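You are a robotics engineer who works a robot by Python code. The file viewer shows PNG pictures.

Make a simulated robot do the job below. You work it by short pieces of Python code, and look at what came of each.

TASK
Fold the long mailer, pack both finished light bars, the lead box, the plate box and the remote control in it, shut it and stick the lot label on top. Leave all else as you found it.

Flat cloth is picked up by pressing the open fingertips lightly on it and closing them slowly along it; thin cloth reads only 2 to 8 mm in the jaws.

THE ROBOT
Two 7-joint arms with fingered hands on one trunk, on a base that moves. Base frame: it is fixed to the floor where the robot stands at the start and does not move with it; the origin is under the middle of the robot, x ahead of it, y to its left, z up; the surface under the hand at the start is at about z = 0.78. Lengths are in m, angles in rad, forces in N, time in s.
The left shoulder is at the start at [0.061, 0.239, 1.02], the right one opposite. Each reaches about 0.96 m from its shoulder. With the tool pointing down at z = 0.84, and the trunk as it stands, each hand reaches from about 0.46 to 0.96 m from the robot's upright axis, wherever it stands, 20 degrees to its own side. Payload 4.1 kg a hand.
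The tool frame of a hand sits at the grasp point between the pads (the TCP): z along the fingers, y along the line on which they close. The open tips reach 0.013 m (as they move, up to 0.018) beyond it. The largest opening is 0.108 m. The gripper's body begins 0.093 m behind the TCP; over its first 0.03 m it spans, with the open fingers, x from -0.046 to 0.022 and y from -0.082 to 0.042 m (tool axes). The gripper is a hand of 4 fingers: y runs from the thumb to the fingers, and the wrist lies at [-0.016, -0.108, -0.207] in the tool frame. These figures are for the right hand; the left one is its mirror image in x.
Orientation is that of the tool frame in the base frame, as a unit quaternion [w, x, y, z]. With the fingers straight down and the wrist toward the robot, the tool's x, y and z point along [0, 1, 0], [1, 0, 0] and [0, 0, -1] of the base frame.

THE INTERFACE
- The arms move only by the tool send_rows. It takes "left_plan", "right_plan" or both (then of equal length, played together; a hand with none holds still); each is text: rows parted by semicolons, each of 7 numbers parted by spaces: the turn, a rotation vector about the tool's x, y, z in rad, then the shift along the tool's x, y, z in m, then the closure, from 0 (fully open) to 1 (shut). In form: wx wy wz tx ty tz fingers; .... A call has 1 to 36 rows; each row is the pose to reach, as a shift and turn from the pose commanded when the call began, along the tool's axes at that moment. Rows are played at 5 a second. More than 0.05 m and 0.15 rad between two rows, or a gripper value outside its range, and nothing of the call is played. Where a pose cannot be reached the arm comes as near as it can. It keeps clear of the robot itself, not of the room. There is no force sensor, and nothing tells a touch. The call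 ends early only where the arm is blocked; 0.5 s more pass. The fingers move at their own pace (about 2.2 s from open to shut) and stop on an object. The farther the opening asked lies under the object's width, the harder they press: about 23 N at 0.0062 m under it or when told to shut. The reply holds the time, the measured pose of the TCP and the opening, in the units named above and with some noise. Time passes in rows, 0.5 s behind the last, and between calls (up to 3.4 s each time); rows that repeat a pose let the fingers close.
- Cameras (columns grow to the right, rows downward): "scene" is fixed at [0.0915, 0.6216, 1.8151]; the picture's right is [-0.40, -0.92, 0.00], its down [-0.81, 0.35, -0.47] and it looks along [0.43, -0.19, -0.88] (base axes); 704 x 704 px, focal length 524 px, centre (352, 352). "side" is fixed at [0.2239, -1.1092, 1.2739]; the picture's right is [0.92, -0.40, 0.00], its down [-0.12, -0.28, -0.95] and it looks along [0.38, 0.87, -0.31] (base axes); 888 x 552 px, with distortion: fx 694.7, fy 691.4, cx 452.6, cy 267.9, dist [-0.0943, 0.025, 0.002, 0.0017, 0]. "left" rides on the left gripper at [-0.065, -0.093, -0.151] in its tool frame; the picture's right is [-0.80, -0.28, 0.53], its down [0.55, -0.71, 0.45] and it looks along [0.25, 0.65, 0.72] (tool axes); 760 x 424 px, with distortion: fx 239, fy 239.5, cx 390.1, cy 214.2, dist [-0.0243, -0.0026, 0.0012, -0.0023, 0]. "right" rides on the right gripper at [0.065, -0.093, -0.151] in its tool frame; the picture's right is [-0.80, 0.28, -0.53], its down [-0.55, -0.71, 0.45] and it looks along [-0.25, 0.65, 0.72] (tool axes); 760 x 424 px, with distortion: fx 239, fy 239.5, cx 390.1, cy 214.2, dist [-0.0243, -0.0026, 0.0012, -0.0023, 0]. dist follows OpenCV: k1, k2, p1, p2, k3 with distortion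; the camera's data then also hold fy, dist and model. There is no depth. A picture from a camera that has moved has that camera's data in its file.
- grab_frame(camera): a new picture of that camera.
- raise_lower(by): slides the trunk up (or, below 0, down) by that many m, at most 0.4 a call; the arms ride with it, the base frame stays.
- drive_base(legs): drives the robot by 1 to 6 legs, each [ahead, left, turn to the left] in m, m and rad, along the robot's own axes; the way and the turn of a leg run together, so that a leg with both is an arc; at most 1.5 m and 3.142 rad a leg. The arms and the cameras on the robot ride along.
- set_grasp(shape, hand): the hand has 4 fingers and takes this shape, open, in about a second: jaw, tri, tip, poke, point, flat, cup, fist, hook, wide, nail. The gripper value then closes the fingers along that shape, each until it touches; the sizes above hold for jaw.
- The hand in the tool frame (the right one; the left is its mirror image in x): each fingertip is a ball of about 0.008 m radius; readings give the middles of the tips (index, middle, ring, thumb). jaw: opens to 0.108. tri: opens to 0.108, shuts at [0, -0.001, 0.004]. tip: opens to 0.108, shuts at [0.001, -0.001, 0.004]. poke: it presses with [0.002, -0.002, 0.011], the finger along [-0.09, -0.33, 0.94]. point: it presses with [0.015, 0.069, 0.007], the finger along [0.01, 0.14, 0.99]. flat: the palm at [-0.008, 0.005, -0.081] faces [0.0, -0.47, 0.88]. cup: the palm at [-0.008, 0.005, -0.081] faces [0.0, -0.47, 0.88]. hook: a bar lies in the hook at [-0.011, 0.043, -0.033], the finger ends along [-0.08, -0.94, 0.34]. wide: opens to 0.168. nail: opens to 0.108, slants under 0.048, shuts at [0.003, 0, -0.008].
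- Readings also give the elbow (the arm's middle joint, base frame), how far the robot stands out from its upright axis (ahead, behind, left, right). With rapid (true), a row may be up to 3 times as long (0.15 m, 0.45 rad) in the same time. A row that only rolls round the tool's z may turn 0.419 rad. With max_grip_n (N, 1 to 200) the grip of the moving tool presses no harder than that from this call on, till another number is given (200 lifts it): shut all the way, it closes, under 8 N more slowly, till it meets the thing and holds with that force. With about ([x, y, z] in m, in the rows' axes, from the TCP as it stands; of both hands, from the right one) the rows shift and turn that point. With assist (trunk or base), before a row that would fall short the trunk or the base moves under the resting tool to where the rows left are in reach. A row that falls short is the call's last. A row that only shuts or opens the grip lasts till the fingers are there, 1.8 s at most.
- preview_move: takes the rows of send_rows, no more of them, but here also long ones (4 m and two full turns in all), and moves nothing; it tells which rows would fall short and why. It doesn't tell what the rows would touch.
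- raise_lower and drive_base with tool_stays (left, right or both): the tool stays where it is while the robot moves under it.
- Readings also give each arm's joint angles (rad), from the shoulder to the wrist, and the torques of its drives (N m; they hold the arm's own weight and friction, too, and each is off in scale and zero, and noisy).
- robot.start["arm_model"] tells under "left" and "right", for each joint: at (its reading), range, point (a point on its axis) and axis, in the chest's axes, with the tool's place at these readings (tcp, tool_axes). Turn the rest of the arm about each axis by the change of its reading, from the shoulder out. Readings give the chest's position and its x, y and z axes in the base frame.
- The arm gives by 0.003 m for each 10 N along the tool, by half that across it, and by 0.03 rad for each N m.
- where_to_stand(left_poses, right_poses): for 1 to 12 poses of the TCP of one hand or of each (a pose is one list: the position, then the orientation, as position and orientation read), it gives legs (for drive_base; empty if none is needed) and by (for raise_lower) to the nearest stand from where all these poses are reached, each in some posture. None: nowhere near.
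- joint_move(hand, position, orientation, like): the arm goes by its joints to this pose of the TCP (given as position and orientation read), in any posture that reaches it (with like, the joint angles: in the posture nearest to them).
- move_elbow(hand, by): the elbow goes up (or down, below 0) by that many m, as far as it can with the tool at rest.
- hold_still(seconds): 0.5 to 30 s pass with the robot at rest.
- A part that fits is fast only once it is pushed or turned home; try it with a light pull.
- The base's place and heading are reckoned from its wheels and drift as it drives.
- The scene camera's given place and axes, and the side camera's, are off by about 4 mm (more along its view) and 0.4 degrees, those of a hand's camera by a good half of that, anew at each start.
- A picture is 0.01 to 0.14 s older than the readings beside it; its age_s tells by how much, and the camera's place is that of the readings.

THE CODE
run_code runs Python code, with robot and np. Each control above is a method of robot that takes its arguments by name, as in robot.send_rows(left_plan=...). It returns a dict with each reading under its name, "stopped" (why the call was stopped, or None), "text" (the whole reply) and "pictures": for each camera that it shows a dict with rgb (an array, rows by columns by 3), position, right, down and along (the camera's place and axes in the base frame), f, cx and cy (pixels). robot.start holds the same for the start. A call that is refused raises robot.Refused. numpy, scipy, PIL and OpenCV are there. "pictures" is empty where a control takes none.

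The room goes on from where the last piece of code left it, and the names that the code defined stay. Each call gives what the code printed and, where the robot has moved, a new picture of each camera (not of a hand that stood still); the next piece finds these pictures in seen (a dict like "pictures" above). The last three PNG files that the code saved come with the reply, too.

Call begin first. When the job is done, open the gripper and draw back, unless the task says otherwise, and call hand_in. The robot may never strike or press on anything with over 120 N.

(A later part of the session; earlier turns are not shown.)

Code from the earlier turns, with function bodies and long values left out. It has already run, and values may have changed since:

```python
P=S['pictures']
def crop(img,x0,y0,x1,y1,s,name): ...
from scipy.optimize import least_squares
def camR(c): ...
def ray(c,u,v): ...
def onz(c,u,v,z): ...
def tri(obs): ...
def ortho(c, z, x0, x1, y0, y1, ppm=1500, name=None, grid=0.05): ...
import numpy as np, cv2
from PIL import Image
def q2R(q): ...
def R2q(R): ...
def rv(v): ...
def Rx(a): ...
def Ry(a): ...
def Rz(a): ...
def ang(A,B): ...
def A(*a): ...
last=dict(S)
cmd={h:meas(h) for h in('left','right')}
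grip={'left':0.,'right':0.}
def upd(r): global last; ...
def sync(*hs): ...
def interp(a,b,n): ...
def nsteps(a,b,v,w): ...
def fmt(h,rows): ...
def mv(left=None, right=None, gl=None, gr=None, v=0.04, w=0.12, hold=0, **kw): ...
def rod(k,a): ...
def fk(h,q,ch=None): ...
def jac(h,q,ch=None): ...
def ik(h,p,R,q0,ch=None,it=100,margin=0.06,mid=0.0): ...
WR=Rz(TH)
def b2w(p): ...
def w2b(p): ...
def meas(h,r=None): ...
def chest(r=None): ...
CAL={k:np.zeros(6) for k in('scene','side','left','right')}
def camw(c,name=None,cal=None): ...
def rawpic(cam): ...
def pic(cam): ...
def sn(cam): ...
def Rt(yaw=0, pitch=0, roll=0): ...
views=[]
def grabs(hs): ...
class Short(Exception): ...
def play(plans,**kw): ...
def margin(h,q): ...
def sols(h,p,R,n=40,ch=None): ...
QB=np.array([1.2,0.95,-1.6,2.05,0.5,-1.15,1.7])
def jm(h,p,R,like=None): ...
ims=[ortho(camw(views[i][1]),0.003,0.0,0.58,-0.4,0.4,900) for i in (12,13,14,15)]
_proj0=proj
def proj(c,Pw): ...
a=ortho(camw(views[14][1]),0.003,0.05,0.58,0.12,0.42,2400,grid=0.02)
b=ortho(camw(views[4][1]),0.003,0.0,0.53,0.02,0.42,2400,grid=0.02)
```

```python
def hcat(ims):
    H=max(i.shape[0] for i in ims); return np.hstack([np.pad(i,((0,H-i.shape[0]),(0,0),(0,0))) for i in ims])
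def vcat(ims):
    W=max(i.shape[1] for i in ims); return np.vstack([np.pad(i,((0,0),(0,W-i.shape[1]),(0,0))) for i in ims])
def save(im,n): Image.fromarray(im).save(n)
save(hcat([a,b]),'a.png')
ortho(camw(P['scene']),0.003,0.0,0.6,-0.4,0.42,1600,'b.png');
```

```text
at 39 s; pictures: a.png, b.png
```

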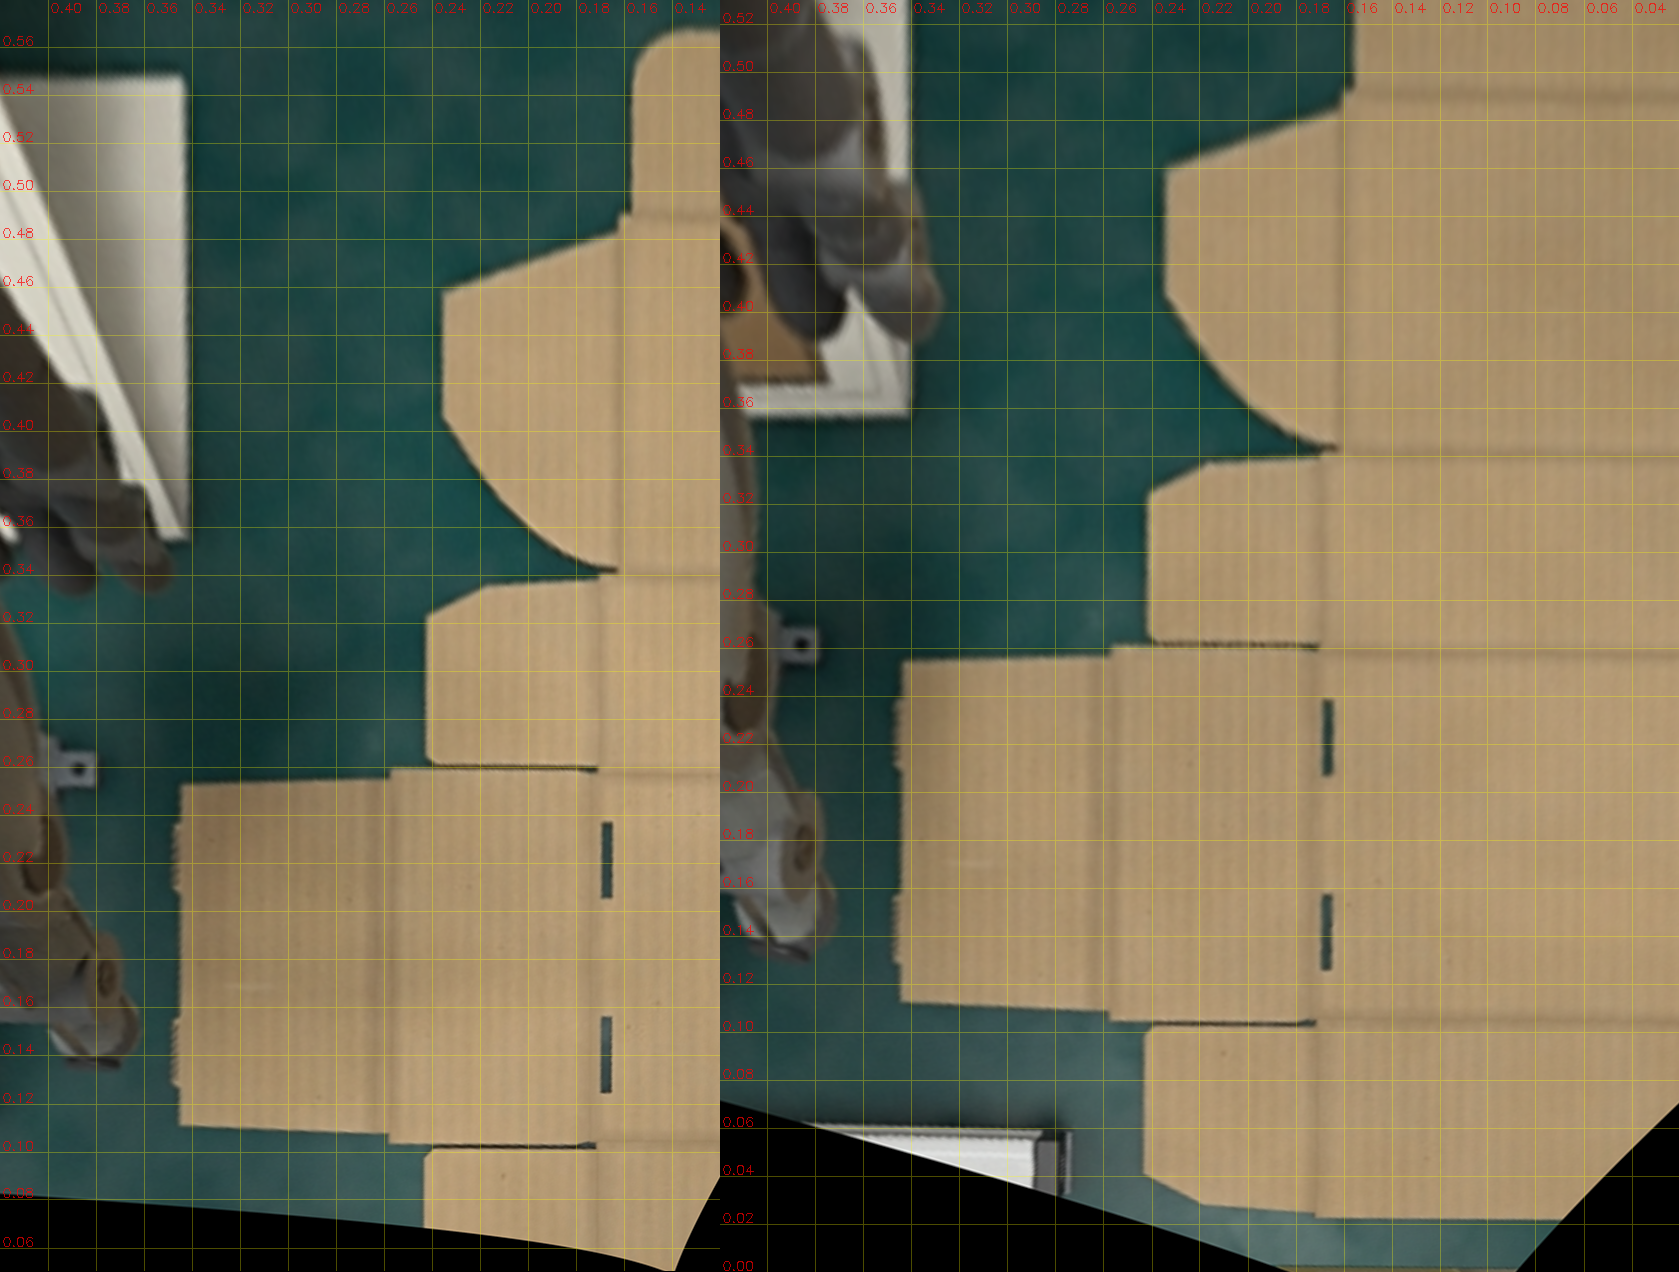

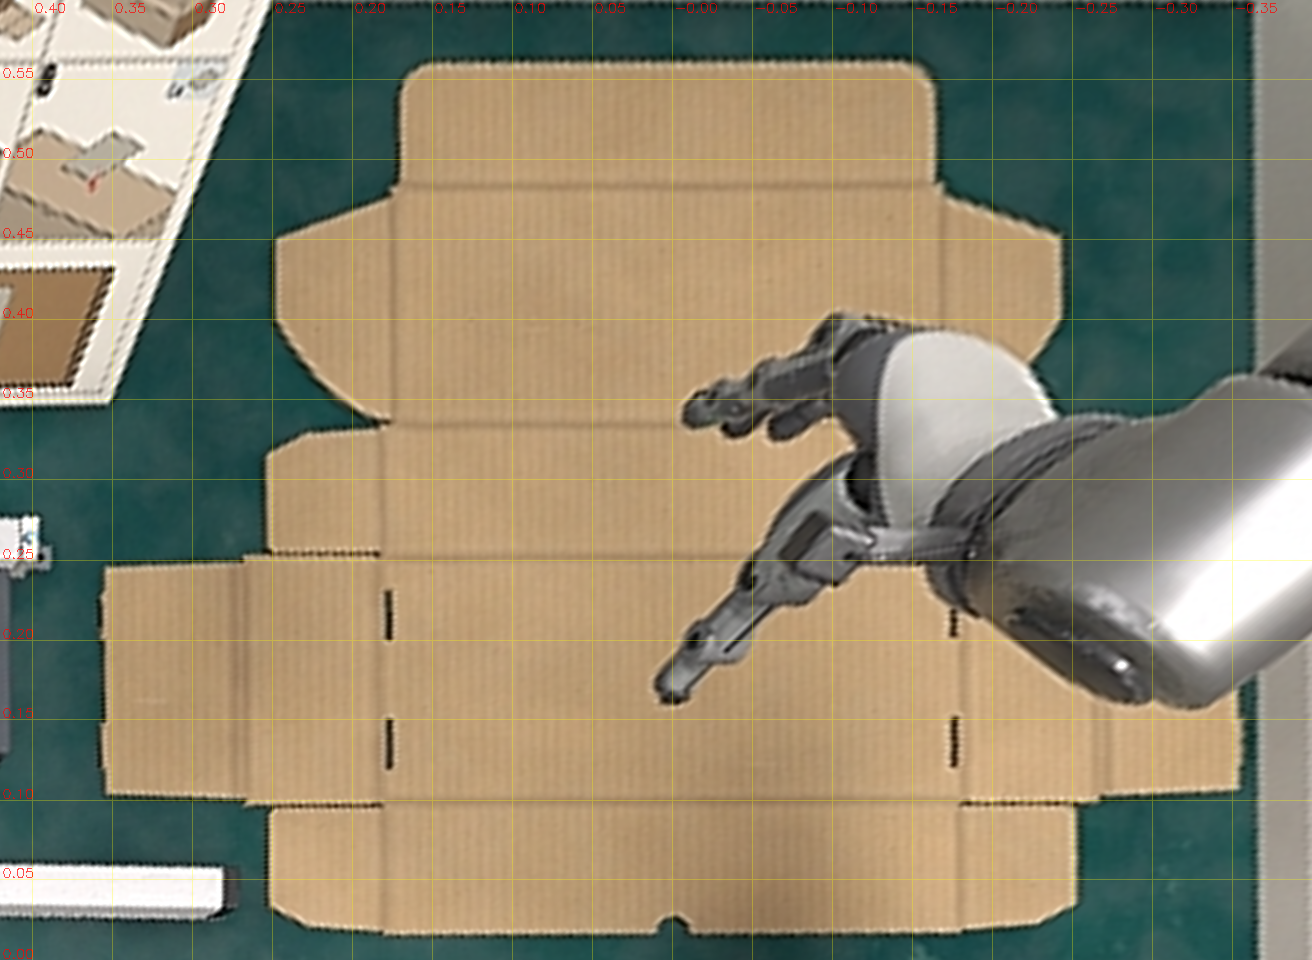

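```python
# outline edges of the left half (X ahead, Y left), with the outward normal on the right of a->b or chosen by sign
EDG=[((-0.1585,0.02),(-0.1585,0.17),(-1,0)),((-0.156,0.186),(-0.153,0.224),(-1,0)),((-0.136,0.252),(-0.086,0.252),(0,1)),
 ((-0.0742,0.275),(-0.0712,0.348),(-1,0)),((-0.018,0.354),(0.018,0.354),(0,1)),((0.0742,0.275),(0.0712,0.348),(1,0)),
 ((0.086,0.252),(0.136,0.252),(0,1)),((0.23,0.245),(0.272,0.245),(0,1)),((0.279,0.239),(0.300,0.177),(1,0.34)),
 ((0.315,0.166),(0.362,0.166),(0,1)),((0.387,0.0),(0.387,0.14),(1,0))]
def edge_samples():
    out=[]
    for i,(a,b,n) in enumerate(EDG):
        a=A(*a);b=A(*b);n=A(*n);n/=np.linalg.norm(n); m=max(3,int(np.linalg.norm(b-a)/0.012))
        for s in(1,-1):
            for t in np.linspace(0,1,m): out.append((i,(a+(b-a)*t)*[1,s],n*[1,s]))
    return np.array([o[0] for o in out]),np.array([o[1] for o in out]),np.array([o[2] for o in out])
EI,EP,EN=edge_samples()
from scipy.ndimage import map_coordinates
def tanness(rgb):
    f=rgb.astype(float); return f
allv=views+[('scene',P['scene']),('side',P['side'])]
names=['left','right','scene','side']
def unpack(x):
    return x[:6],{n:x[6+6*i:12+6*i] for i,n in enumerate(names)},x[30:]
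def mpts(x,extra=0):
    b,cal,off=unpack(x)
    q=EP+EN*(off[EI][:,None]+extra)
    Pw=np.c_[q,np.zeros(len(q))]@rv([b[4],b[5],b[3]]).T+b[:3]
    return Pw
def findedges(x,rng_px):
    b,cal,off=unpack(x); obs=[]
    for k,(n,rc) in enumerate(allv):
        c=camw(rc,cal=cal[n]); uv=proj(c,mpts(x)); uv2=proj(c,mpts(x,0.001))
        # normal in the picture
        b_=x[:6]; tw=np.c_[-EN[:,1],EN[:,0],np.zeros(len(EN))]@Rz(b_[3]).T
        tv=proj(c,mpts(x)+tw*0.001)-uv; nv=np.c_[-tv[:,1],tv[:,0]]; nv/=np.linalg.norm(nv,axis=1)[:,None]+1e-9
        nv*=np.sign(((uv2-uv)*nv).sum(1))[:,None]
        img=rc['rgb'].astype(float); H,W=img.shape[:2]; ts=np.arange(-rng_px-3,rng_px+3.01,0.25)
        for j in range(len(uv)):
            if not(12<uv[j,0]<W-12 and 12<uv[j,1]<H-12): continue
            pp=uv[j]+ts[:,None]*nv[j]
            col=np.stack([map_coordinates(img[...,ch],[pp[:,1],pp[:,0]],order=1,mode='nearest') for ch in range(3)],1)
            r=col[:,0]; g=(r[:-4]-r[4:]); i=np.argmax(g[10:-10])+10+2
            ci,co=col[max(i-11,0)],col[min(i+11,len(ts)-1)]
            if not(ci[0]>110 and ci[0]>ci[2]+35 and co[1]>co[0]+12 and co[0]<90): continue
            mid=(ci[0]+co[0])/2; seg=r[i-8:i+9]; w=np.where((seg[:-1]>=mid)&(seg[1:]<mid))[0]
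            if len(w)==0: continue
            w=w[0]; t=ts[i-8+w]+0.25*(seg[w]-mid)/(seg[w]-seg[w+1])
            obs.append((k,j,*(uv[j]+t*nv[j]),*nv[j]))
    return np.array(obs)
def resid(x,obs):
    b,cal,off=unpack(x); Pw=mpts(x); res=[]
    for k,(n,rc) in enumerate(allv):
        o=obs[obs[:,0]==k]
        if len(o)==0: continue
        uv=_proj0(camw(rc,cal=cal[n]),Pw[o[:,1].astype(int)])
        res.append(((uv-o[:,2:4])*o[:,4:6]).sum(1))
    pri=[cal[n]/np.r_[[s]*3,[t]*3]*2 for n,s,t in(('left',.0025,.004),('right',.0025,.004),('scene',.012,.01),('side',.012,.01))]
    return np.concatenate(res+pri+[off/0.002,b[4:6]/0.001])
x=np.zeros(30+len(EDG)); x[:4]=[0.18,-0.006,0.003,0]; 
for rp in(7,5,3,2):
    obs=findedges(x,rp); s=least_squares(resid,x,args=(obs,),loss='soft_l1',x_scale=0.001); x=s.x
    print(len(obs),np.sqrt(np.mean(s.fun[:len(obs)]**2)))
b,cal,off=unpack(x); print(b); print(cal); print(off*1000)
for k in range(len(allv)): print(k,allv[k][0],(obs[:,0]==k).sum(),round(np.sqrt(np.mean(s.fun[:len(obs)][obs[:,0]==k]**2)),2),end='; ')
```

```text
1415 0.5283131184450036
1411 0.51652142756047
1411 0.5158488366302303
1411 0.5158473997192529
[ 0.1799 -0.0074  0.0038 -0.      0.0002 -0.0005]
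{'left': array([-0.0016, -0.0001, -0.0016,  0.0068,  0.0002,  0.0053]), 'right': array([ 0.0005, -0.0005,  0.0051, -0.0048,  0.0036,  0.0024]), 'scene': array([ 0.0015, -0.0054,  0.0034, -0.0029, -0.0004, -0.0041]), 'side': array([-0.0002,  0.0037,  0.0002, -0.0005, -0.0017,  0.0009])}
[ 0.8024  1.1948  0.2388 -0.4624  0.3854  0.3904  0.479   1.1313  1.2333  1.7598 -0.0611]
0 left 83 0.26; 1 right 90 0.18; 2 left 62 0.27; 3 right 63 0.33; 4 left 64 0.49; 5 right 58 0.42; 6 left 64 0.88; 7 right 65 0.41; 8 left 92 0.46; 9 right 94 0.48; 10 left 90 0.67; 11 right 91 0.81; 12 left 47 0.47; 13 right 46 0.47; 14 left 32 0.72; 15 right 32 0.43; 16 left 59 1.12; 17 right 56 0.41; 18 scene 108 0.09; 19 side 115 0.09;
at 39 s; pictures: none, as the robot has not moved
```

```python
CAL.update(cal)
def shape(h,s):
    r=upd(robot.set_grasp(shape=s,hand=h)); grip[h]=0.; print(h,s,r['stopped'],r[h+'_fingertips'],r[h+'_finger_gap'])
def zoom(c,pw,half,out=600):
    # undistorted virtual view centred on a point; half = half width in m at the point
    p=np.asarray(c['position']); a=np.asarray(pw,float)-p; d=np.linalg.norm(a); a/=d
    up=A(0,0,1) if abs(a[2])<0.93 else A(1,0,0)
    r=np.cross(a,up); r/=np.linalg.norm(r); dn=np.cross(a,r); f=out/2*d/half
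    g=(np.arange(out)-out/2)/f; X,Y=np.meshgrid(g,g)
    uv=proj(c,p+a+X.reshape(-1,1)*r+Y.reshape(-1,1)*dn).astype(np.float32)
    im=cv2.remap(c['rgb'],uv[:,0].reshape(out,out),uv[:,1].reshape(out,out),cv2.INTER_CUBIC)
    return dict(rgb=np.ascontiguousarray(im),position=p,right=r,down=dn,along=a,f=f,cx=out/2,cy=out/2)
def tips(h,r=None):
    r=r or last; p,R=meas(h,r); return p+np.array(r[h+'_fingertips'])@R.T
mv(left=(A(0.22,0.14,0.10),Rt(-10,0)),right=(A(0.17,-0.07,0.15),Rt(0,0)))
shape('right','nail')
ims=[]
for g in(0,0.56,0.75,1.0):
    mv(gr=g,hold=3); print(last['right_fingertips'])
    ims.append(zoom(pic('left'),meas('right')[0]+[0,0,0.03],0.09,500)['rgb'])
    ims.append(zoom(pic('right'),meas('right')[0]+[0,0,0.0],0.07,500)['rgb'])
save(vcat([hcat(ims[0::2]),hcat(ims[1::2])]),'a.png')
```

```text
left at [0.22   0.1392 0.1005] err mm [ 0.  -0.8  0.5] ang 0.003 gap 0.1077
right at [ 0.1695 -0.0705  0.1494] err mm [-0.5 -0.5 -0.6] ang 0.003 gap 0.1073
right nail None [[-0.0006, 0.0602, 0.0038], [-0.0102, -0.0037, -0.0461], [-0.0273, -0.0085, -0.0562], [-0.0072, -0.0609, 0.0021]] 0.1005
right at [ 0.1696 -0.0705  0.1491] err mm [-0.4 -0.5 -0.9] ang 0.002 gap 0.1004
[[-0.0006, 0.0602, 0.0038], [-0.0103, -0.0043, -0.0509], [-0.0265, -0.0081, -0.0602], [-0.0072, -0.0609, 0.0021]]
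right at [ 0.1696 -0.0704  0.1491] err mm [-0.4 -0.4 -0.9] ang 0.002 gap 0.0486
[[-0.0001, 0.0318, -0.0067], [-0.0103, -0.0043, -0.0509], [-0.0265, -0.0081, -0.0602], [-0.0019, -0.032, -0.0085]]
right at [ 0.1696 -0.0704  0.1491] err mm [-0.4 -0.4 -0.9] ang 0.002 gap 0.027
[[0.0017, 0.0208, -0.0079], [-0.0093, -0.0044, -0.0508], [-0.0265, -0.0081, -0.0602], [-0.001, -0.0214, -0.0089]]
right at [ 0.1696 -0.0705  0.1491] err mm [-0.4 -0.5 -0.9] ang 0.002 gap 0.0002
[[0.0043, 0.0054, -0.0087], [-0.0087, -0.0039, -0.0598], [-0.0273, -0.0063, -0.0676], [0.0028, -0.0043, -0.0103]]
at 49 s; pictures: scene, right, left, side, a.png
```

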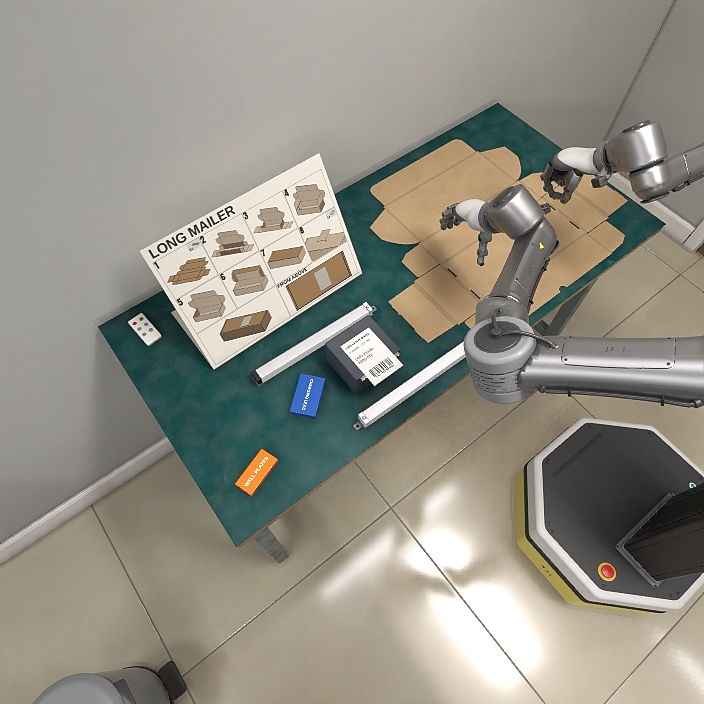

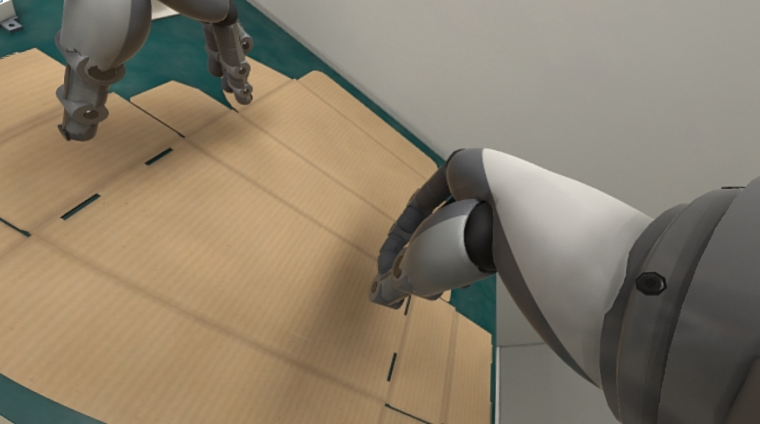

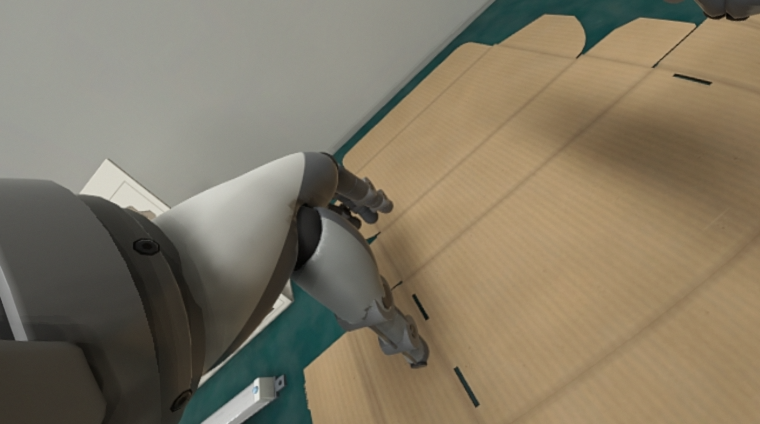

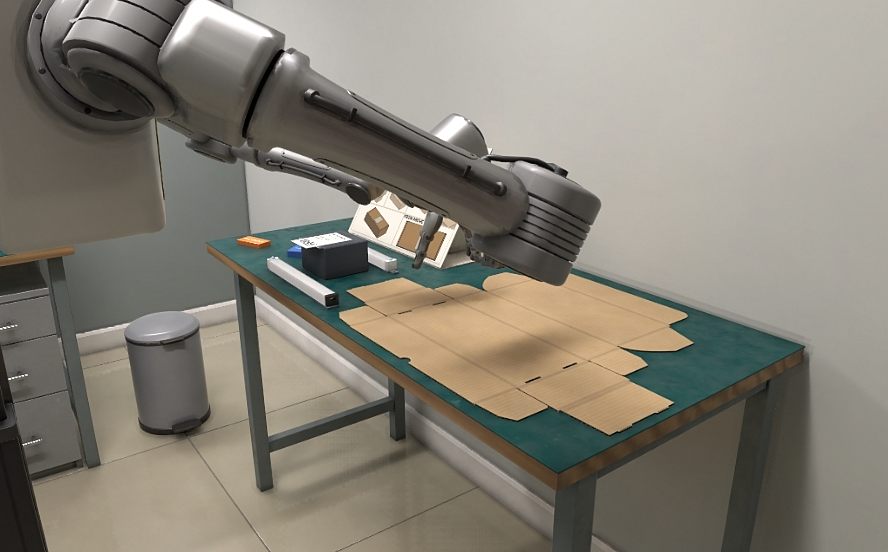

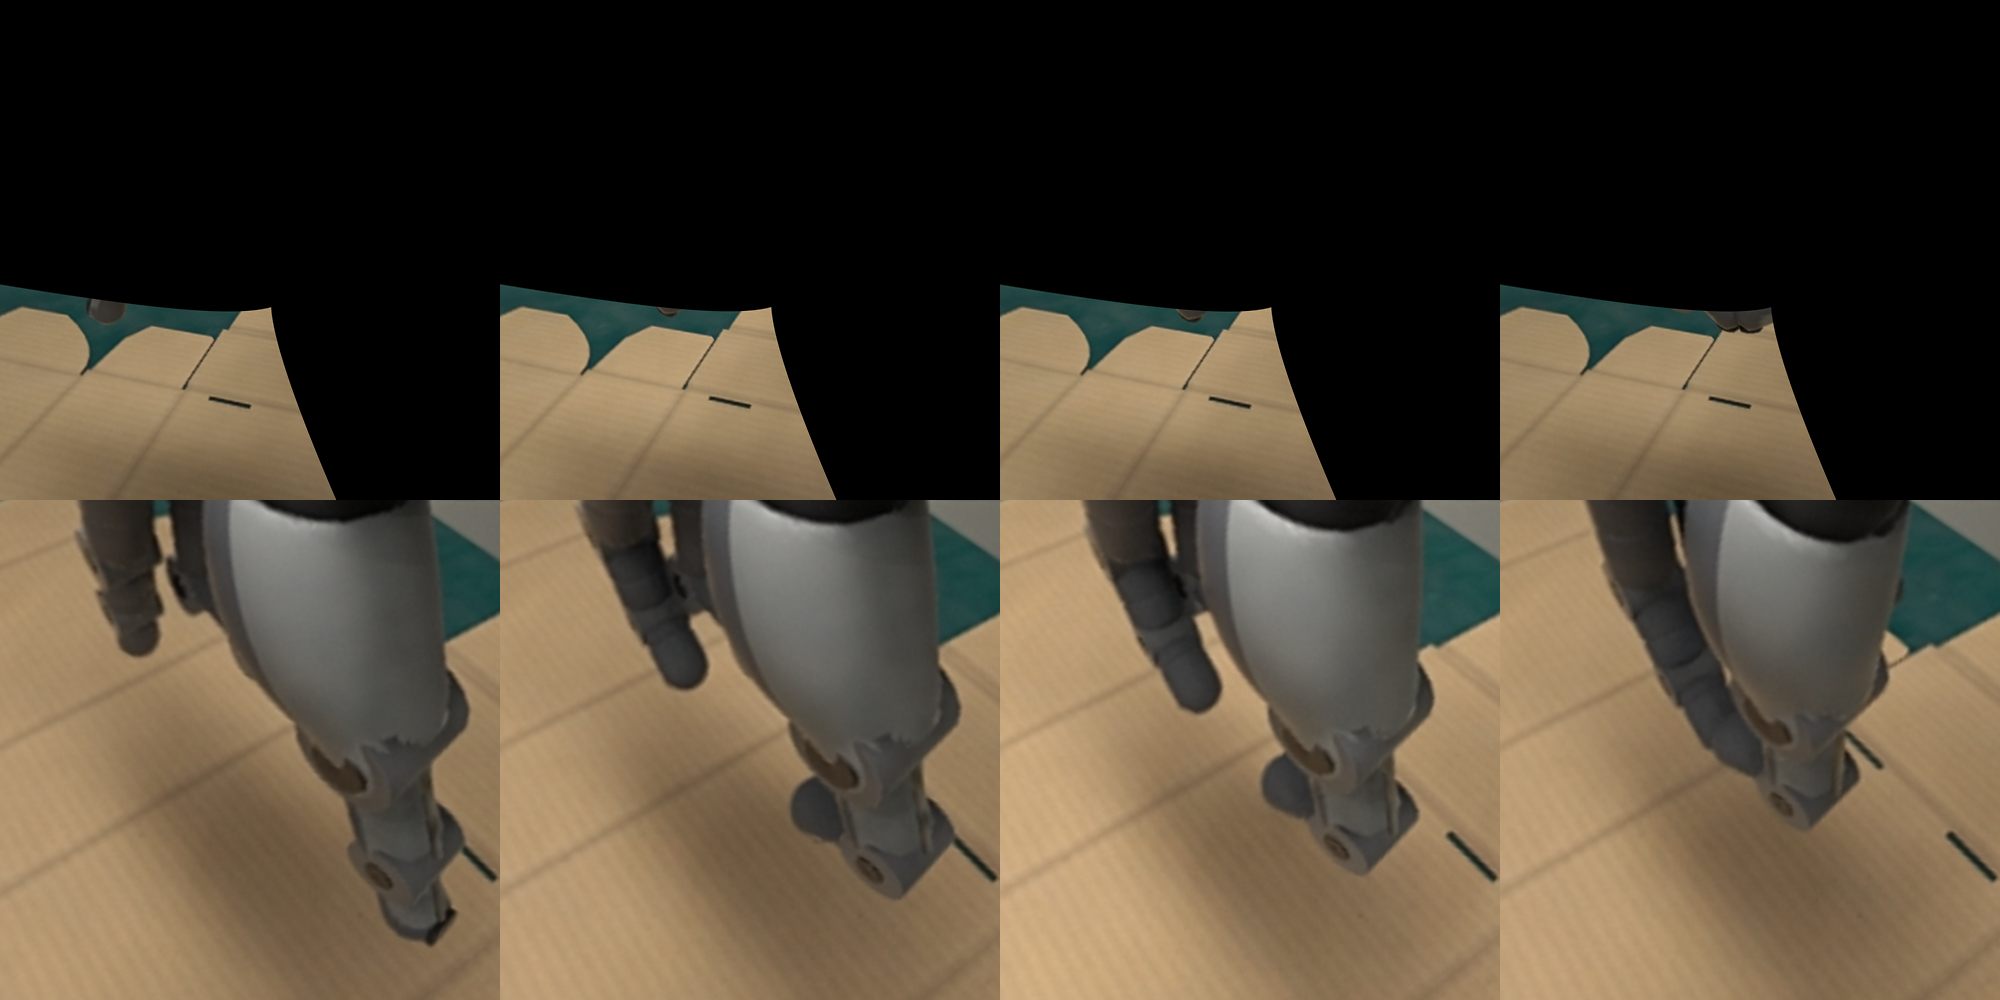

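```python
HC={}
for h in('left','right'):
    c=pic(h); p,R=meas(h); HC[h]=dict(c); HC[h]['tp']=(c['position']-p)@R; HC[h]['tR']=camR(c)@R
def camat(h,p,R):
    c=dict(HC[h]); M=HC[h]['tR']@R.T; c.update(position=p+R@HC[h]['tp'],right=M[0],down=M[1],along=M[2]); return c
def lookpose(h,target,R,dist,pix=None):
    pix=pix or ((560,190) if h=='left' else (220,190))
    c=camat(h,np.zeros(3),R); r=ray(c,*pix)
    return np.asarray(target,float)-r*dist-c['position'],R,r
def chk(h,poses,q=None,verbose=True):
    q=np.array(last[h+'_joint angles']) if q is None else q; cur=cmd[h]; worst=9; 
    for tg in poses:
        for p,R in interp(cur,tg,nsteps(cur,tg,0.04,0.15)):
            q,e,a=ik(h,p,R,q,it=40,mid=0.05,margin=0.03); worst=min(worst,margin(h,q))
            if e>0.002 or a>0.02:
                if verbose: print(h,'unreachable at',p,e,a,q)
                return None
        cur=tg
    if verbose: print(h,'ok, least margin',round(worst,2),'end',np.round(q,2),'elbow',np.round(fk(h,q)[2][3],2))
    return q
tgt=A(0.17,-0.10,0.10)
p,R,r=lookpose('left',tgt+[0,0,0.03],Rt(-35,15,-35),0.24); print(p,r)
chk('left',[(p,R)])
```

```text
[0.254  0.0161 0.091 ] [ 0.0135 -0.9184 -0.3954]
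left ok, least margin 0.8 end [ 0.92  0.59 -1.02  1.25  1.86 -0.52 -0.21] elbow [-0.07  0.37  0.32]
at 49 s; pictures: none, as the robot has not moved
```

```python
mv(left=(p,R),right=(tgt,Rt(0,0)))
ims=[]
def snap():
    c=zoom(pic('left'),meas('right')[0]+[0,0,0.04],0.10,480); im=c['rgb']
    for t in list(tips('right'))+[meas('right')[0]]:
        u=proj(c,t)[0]; cv2.circle(im,(int(u[0]),int(u[1])),2,(255,0,0),-1)
    ims.append(im)
snap(); mv(gr=0.6,hold=2); snap()
for s in('point','poke','flat','jaw'):
    shape('right',s); snap()
save(vcat([hcat(ims[:3]),hcat(ims[3:])]),'a.png')
```

```text
left at [0.2545 0.016  0.0932] err mm [ 0.5 -0.1  2.2] ang 0.006 gap 0.1077
right at [ 0.1697 -0.0988  0.0999] err mm [-0.3  1.2 -0.1] ang 0.002 gap 0.0002
right at [ 0.17   -0.0989  0.0997] err mm [ 0.   1.1 -0.3] ang 0.002 gap 0.0436
right point None [[0.0147, 0.07, -0.0018], [-0.0113, -0.0088, -0.0557], [-0.0257, -0.0123, -0.0621], [0.0116, 0.0368, -0.0304]] 0.0002
right poke None [[0.0024, 0.0069, 0.0052], [-0.0103, -0.0039, -0.0469], [-0.0267, -0.0068, -0.0541], [0.0076, -0.0013, -0.0424]] 0.0002
right flat None [[0.0111, 0.1002, -0.0224], [-0.012, 0.1133, -0.0179], [-0.0355, 0.0975, -0.0178], [0.0138, 0.0521, -0.0273]] 0.1037
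right jaw None [[0.009, 0.0628, 0.0025], [-0.0085, 0.0664, 0.0051], [-0.0278, 0.0701, -0.002], [-0.0076, -0.0568, 0.0025]] 0.1058
at 57 s; pictures: scene, right, left, side, a.png
```

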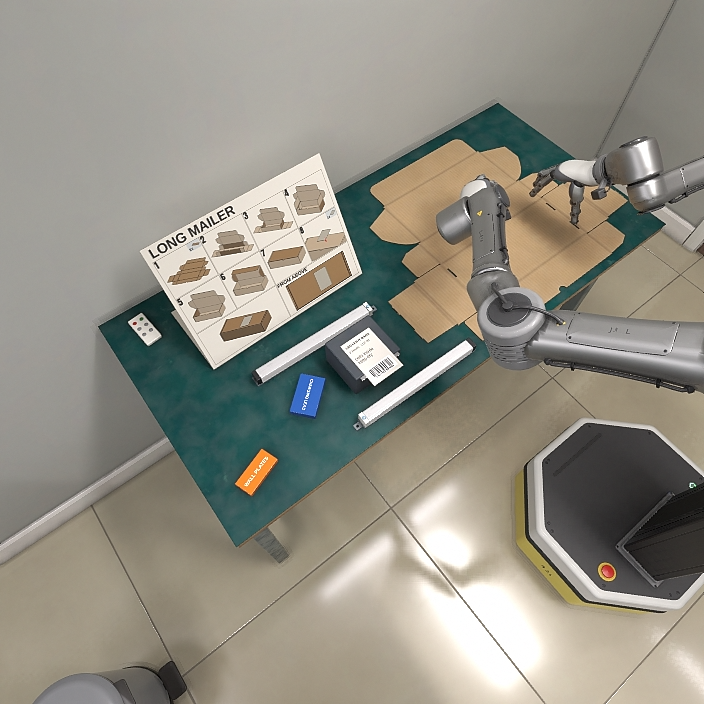

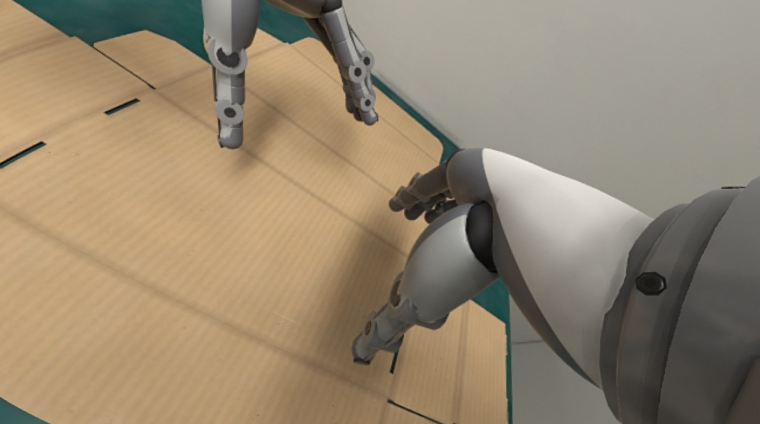

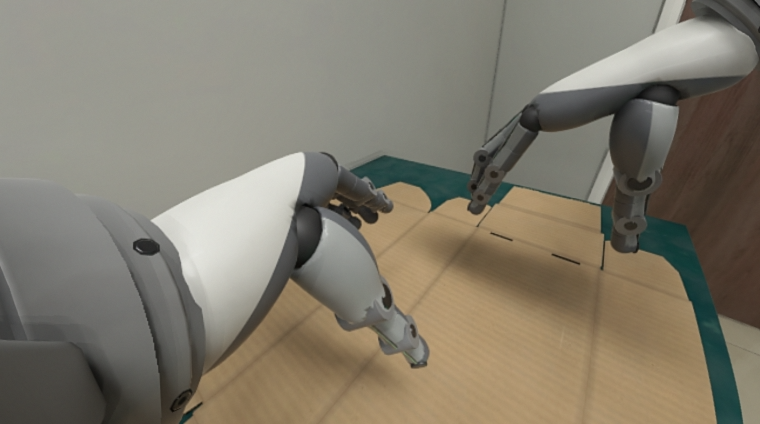

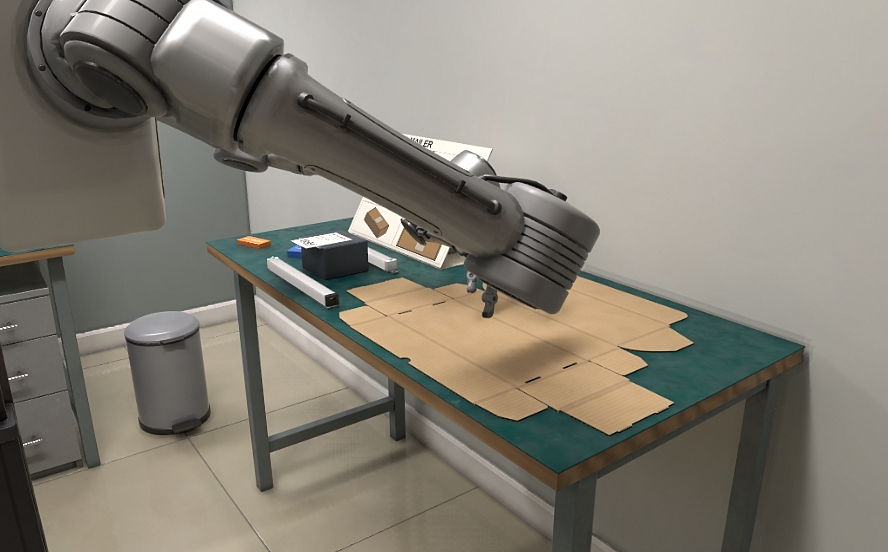

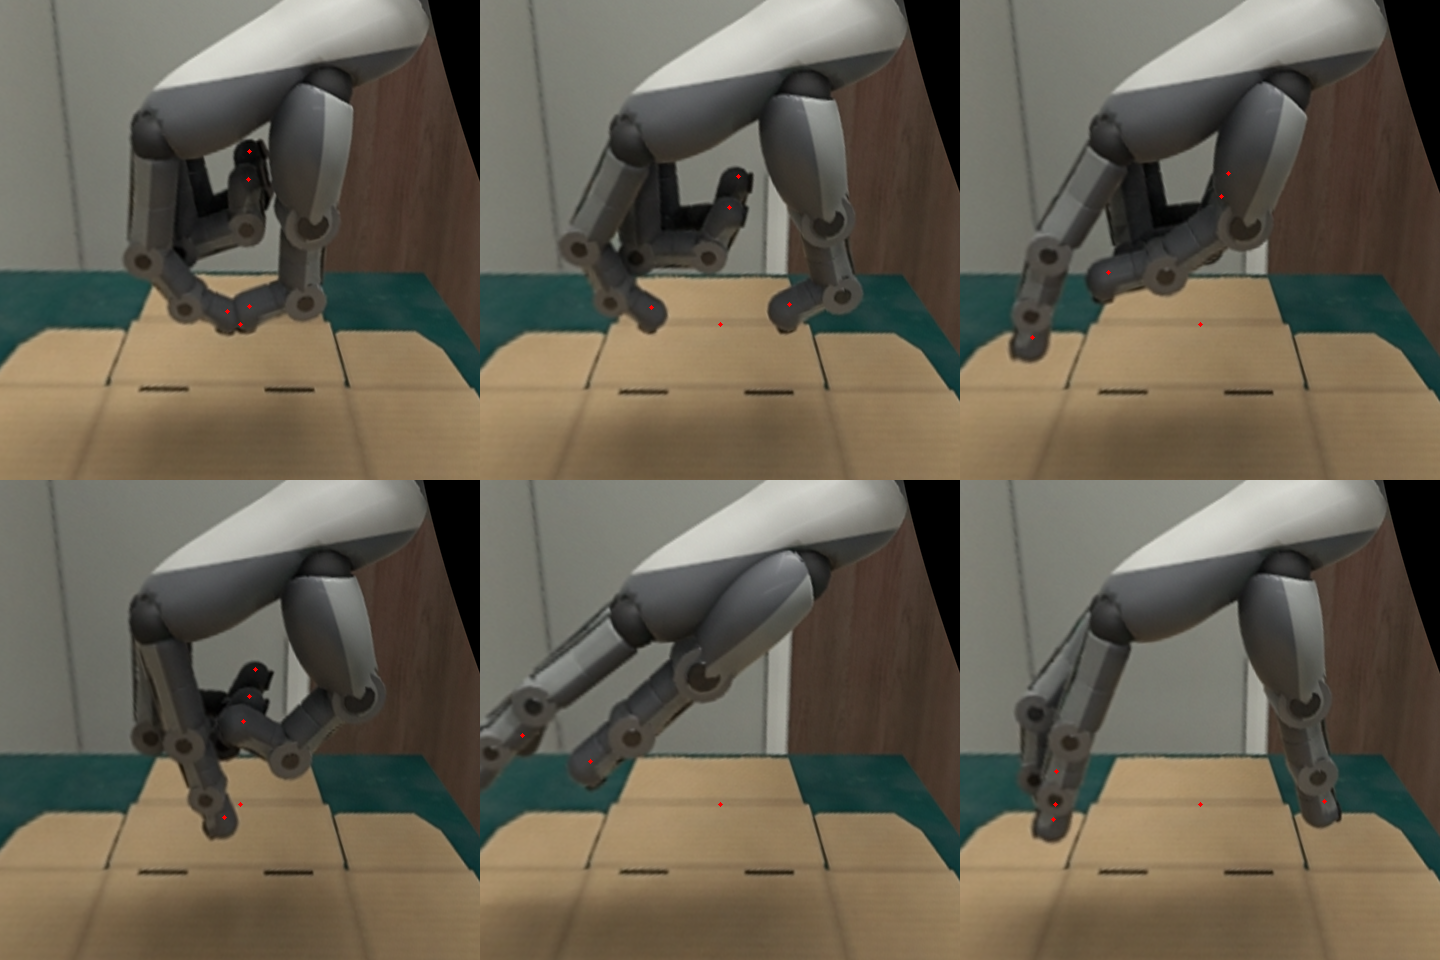

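```python
def q_mv(*a,**k):
    import io,contextlib
    f=io.StringIO()
    try:
        with contextlib.redirect_stdout(f): mv(*a,**k)
    finally:
        for l in f.getvalue().split('\n'):
            if l.startswith('NOTE') or 'aim' in l: print(l)
def tq(h): return np.array(last[h+'_joint torques'])
def force(h,t0):
    J,_,_,_=jac(h,last[h+'_joint angles']); return -np.linalg.lstsq(J[:3].T,tq(h)-t0,rcond=None)[0]
def probe(h,d,step,n,thr=0.001,show=True):
    f0=np.array(last[h+'_fingertips']); t0=tq(h); e0=meas(h)[0]-cmd[h][0]; d=np.asarray(d,float)
    for i in range(n):
        q_mv(**{h:(cmd[h][0]+d*step,None)})
        df=np.array(last[h+'_fingertips'])-f0; e=meas(h)[0]-cmd[h][0]-e0
        if show: print('cmd',cmd[h][0],'err',np.round(e*1000,1),'defl',np.round(np.linalg.norm(df,axis=1)*1000,1),'tipz',np.round(tips(h)[:,2]*1000,1),'F',np.round(force(h,t0),1))
        if np.linalg.norm(df,axis=1).max()>thr or -e@d>0.002: return True
    return False
q_mv(left=(A(0.18,0.16,0.14),Rt(-15,0)))
shape('right','poke')
q_mv(right=(A(0.18,-0.10,0.024),Rt(0,0)),hold=2)
print(last['right_fingertips'])
probe('right',(0,0,-1),0.001,14,thr=0.002)
q_mv(right=[(A(0.18,-0.10,0.04),None),(A(0.30,-0.31,0.04),None),(A(0.30,-0.31,0.021),None)],hold=2)
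print()
probe('right',(0,0,-1),0.001,14,thr=0.002)
q_mv(right=(A(0.30,-0.31,0.06),None))
```

```text
right poke None [[0.0017, 0.006, 0.0047], [-0.0101, -0.0041, -0.0455], [-0.0275, -0.0078, -0.053], [0.0071, -0.0015, -0.042]] 0.0
[[0.0021, 0.001, 0.003], [-0.01, -0.005, -0.0514], [-0.0274, -0.0069, -0.0589], [0.0064, -0.0027, -0.0456]]
cmd [ 0.18  -0.1    0.023] err [ 0.5 -0.8  1.4] defl [0. 0. 0. 0.] tipz [20.7 75.1 82.6 69.3] F [-0.8 -2.   0.5]
cmd [ 0.18  -0.1    0.022] err [ 0.1 -0.7  2.3] defl [0. 0. 0. 0.] tipz [20.6 75.  82.5 69.2] F [-1.  -1.4  0.7]

cmd [ 0.3  -0.31  0.02] err [-0.2  1.3  0.7] defl [0. 0. 0. 0.] tipz [18.2 72.6 80.1 66.8] F [-0.8 -0.3  0.1]
cmd [ 0.3   -0.31   0.019] err [ 0.7  1.2 -0.3] defl [0. 0. 0. 0.] tipz [16.2 70.6 78.1 64.8] F [-1.5 -0.7  1.7]
cmd [ 0.3   -0.31   0.018] err [ 0.4  1.3 -0.4] defl [0. 0. 0. 0.] tipz [15.1 69.5 77.  63.7] F [-3.4  0.1  2. ]
cmd [ 0.3   -0.31   0.017] err [-1.2  0.4 -1.2] defl [0. 0. 0. 0.] tipz [13.3 67.7 75.2 61.9] F [-1.9 -1.1  1.2]
cmd [ 0.3   -0.31   0.016] err [-1.2  2.8  0.4] defl [0. 0. 0. 0.] tipz [13.9 68.3 75.8 62.5] F [ 1.9 -0.5 -1.5]
cmd [ 0.3   -0.31   0.015] err [-1.2  1.2  0.5] defl [0. 0. 0. 0.] tipz [13.  67.4 74.9 61.6] F [-0.5 -0.7  0.7]
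cmd [ 0.3   -0.31   0.014] err [-0.9  1.7  1. ] defl [0. 0. 0. 0.] tipz [12.5 66.9 74.4 61.1] F [-0.5  0.2 -0.2]
cmd [ 0.3   -0.31   0.013] err [-1.6  1.9  1.6] defl [0.9 0.  0.  0. ] tipz [11.4 66.5 74.  60.7] F [ 4.2 -0.2 -2.4]
cmd [ 0.3   -0.31   0.012] err [-2.   1.   0.5] defl [3. 0. 0. 0.] tipz [ 9.9 64.4 71.9 58.6] F [-4.5  0.5  5.1]
at 72 s; pictures: scene, right, left, side
```

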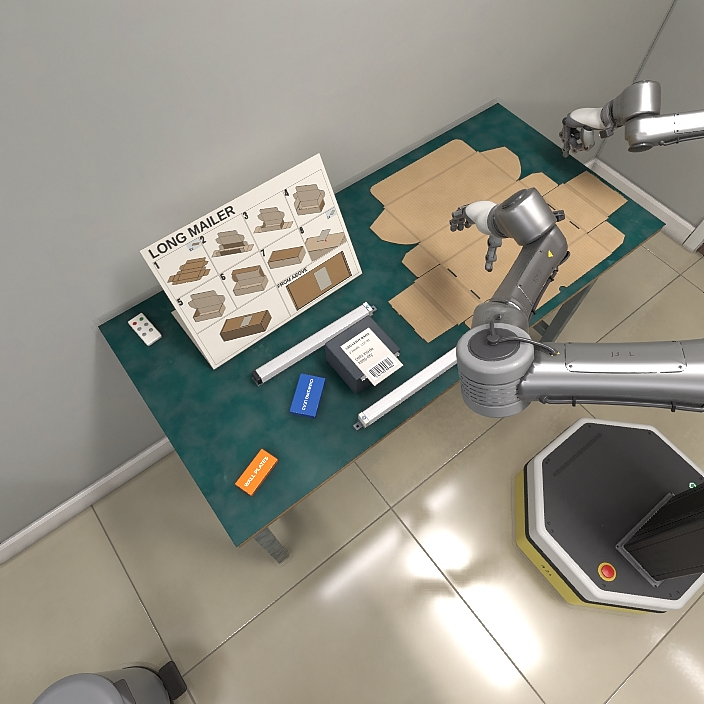

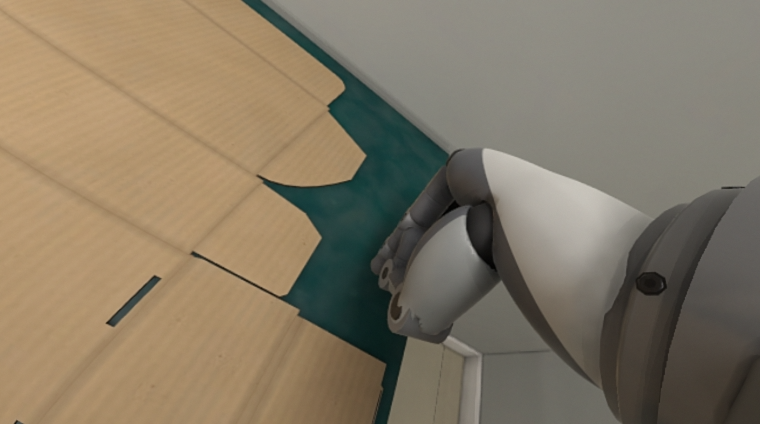

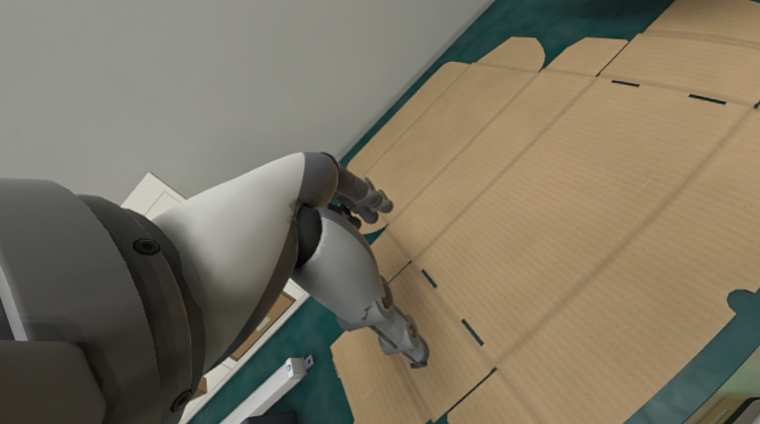

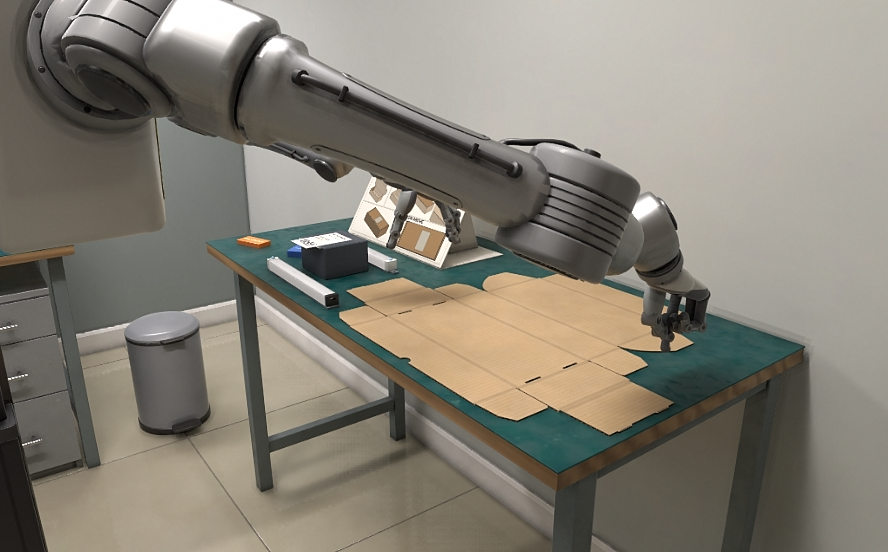

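```python
def probe(h,d,step,n,thr=0.001,show=True,f0=None):
    f0=np.array(last[h+'_fingertips']) if f0 is None else f0; t0=tq(h); e0=meas(h)[0]-cmd[h][0]; d=np.asarray(d,float)
    for i in range(n):
        q_mv(**{h:(cmd[h][0]+d*step,None)})
        df=np.array(last[h+'_fingertips'])-f0; e=meas(h)[0]-cmd[h][0]
        if show: print('cmd',cmd[h][0],'err',np.round(e*1000,1),'defl',np.round(np.linalg.norm(df,axis=1)*1000,1),'tipz',np.round(tips(h)[:,2]*1000,1),'F',np.round(force(h,t0),1))
        if np.linalg.norm(df,axis=1).max()>thr or -e@d>0.005: return True
    return False
def at(h,tip,target,R):
    # TCP pose that puts the tool-frame point tip at target
    return (np.asarray(target,float)-R@np.asarray(tip,float),R)
def FT(h): return np.array(last[h+'_fingertips'])
q_mv(left=(A(0.125,0.0,0.05),Rt(-10,1)),right=(A(0.15,-0.28,0.10),Rt(45,0)))
shape('right','nail'); q_mv(gr=0.6,hold=3); print(FT('right'))
q_mv(left=(A(0.125,0.0,0.022),None))
probe('left',(0,0,-1),0.0015,10,thr=0.003)
Rr=Rt(90,8)
chk('right',[at('right',FT('right')[3],(0.07,-0.277,0.03),Rr)])
mv(right=at('right',FT('right')[3],(0.07,-0.277,0.03),Rr))
```

```text
right nail None [[-0.0001, 0.0575, 0.0038], [-0.01, -0.005, -0.0514], [-0.0274, -0.0069, -0.0589], [-0.0066, -0.0594, 0.0031]] 0.1027
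[[ 0.0004  0.0284 -0.0082]
 [-0.01   -0.005  -0.0514]
 [-0.0267 -0.0072 -0.0597]
 [-0.0004 -0.03   -0.0089]]
cmd [0.125  0.     0.0205] err [1.3 0.  0.6] defl [0. 0. 0. 0.] tipz [17.7 18.8 21.9 17.9] F [-1.2  1.1  1.1]
cmd [0.125 0.    0.019] err [-0.6  0.6  0.9] defl [0. 0. 0. 0.] tipz [16.6 17.6 20.7 16.6] F [-2.5  2.3  2.5]
cmd [0.125  0.     0.0175] err [0.3 0.1 1.4] defl [0. 0. 0. 0.] tipz [15.5 16.6 19.7 15.7] F [-1.7  2.   2.1]
cmd [0.125 0.    0.016] err [0.5 0.1 0.5] defl [0. 0. 0. 0.] tipz [13.1 14.2 17.3 13.3] F [-1.4  2.   1.6]
cmd [0.125  0.     0.0145] err [ 0.6 -0.9  1.7] defl [0.  1.6 0.  0. ] tipz [12.9 13.9 17.1 12.9] F [-0.9  1.7  2.9]
cmd [0.125 0.    0.013] err [ 0.3 -1.   2.9] defl [0.  0.3 0.  0. ] tipz [12.7 13.6 17.  12.5] F [-2.5  2.8  6.5]
cmd [0.125  0.     0.0115] err [ 0.3 -0.3  3.1] defl [0.  0.3 0.  1.8] tipz [11.5 12.4 15.8 10.7] F [-0.2  0.8  6.6]
cmd [0.125 0.    0.01 ] err [ 0.  -0.1  4.5] defl [0.  0.3 0.  1.8] tipz [11.8 12.7 16.1 10.3] F [-2.1  2.9 12.4]
cmd [0.125  0.     0.0085] err [ 0.  -0.1  5.9] defl [0.  0.3 0.  2.1] tipz [11.7 12.7 16.1 11.4] F [-1.9  2.9 14.8]
right ok, least margin 0.64 end [ 0.74  1.05 -1.12  1.7   1.95 -0.81 -1.2 ] elbow [-0.18 -0.54  0.37]
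right at [ 0.0679 -0.2436  0.0254] err mm [-1.7  2.5  0. ] ang 0.005 gap 0.0431
at 84 s; pictures: scene, right, left, side
```

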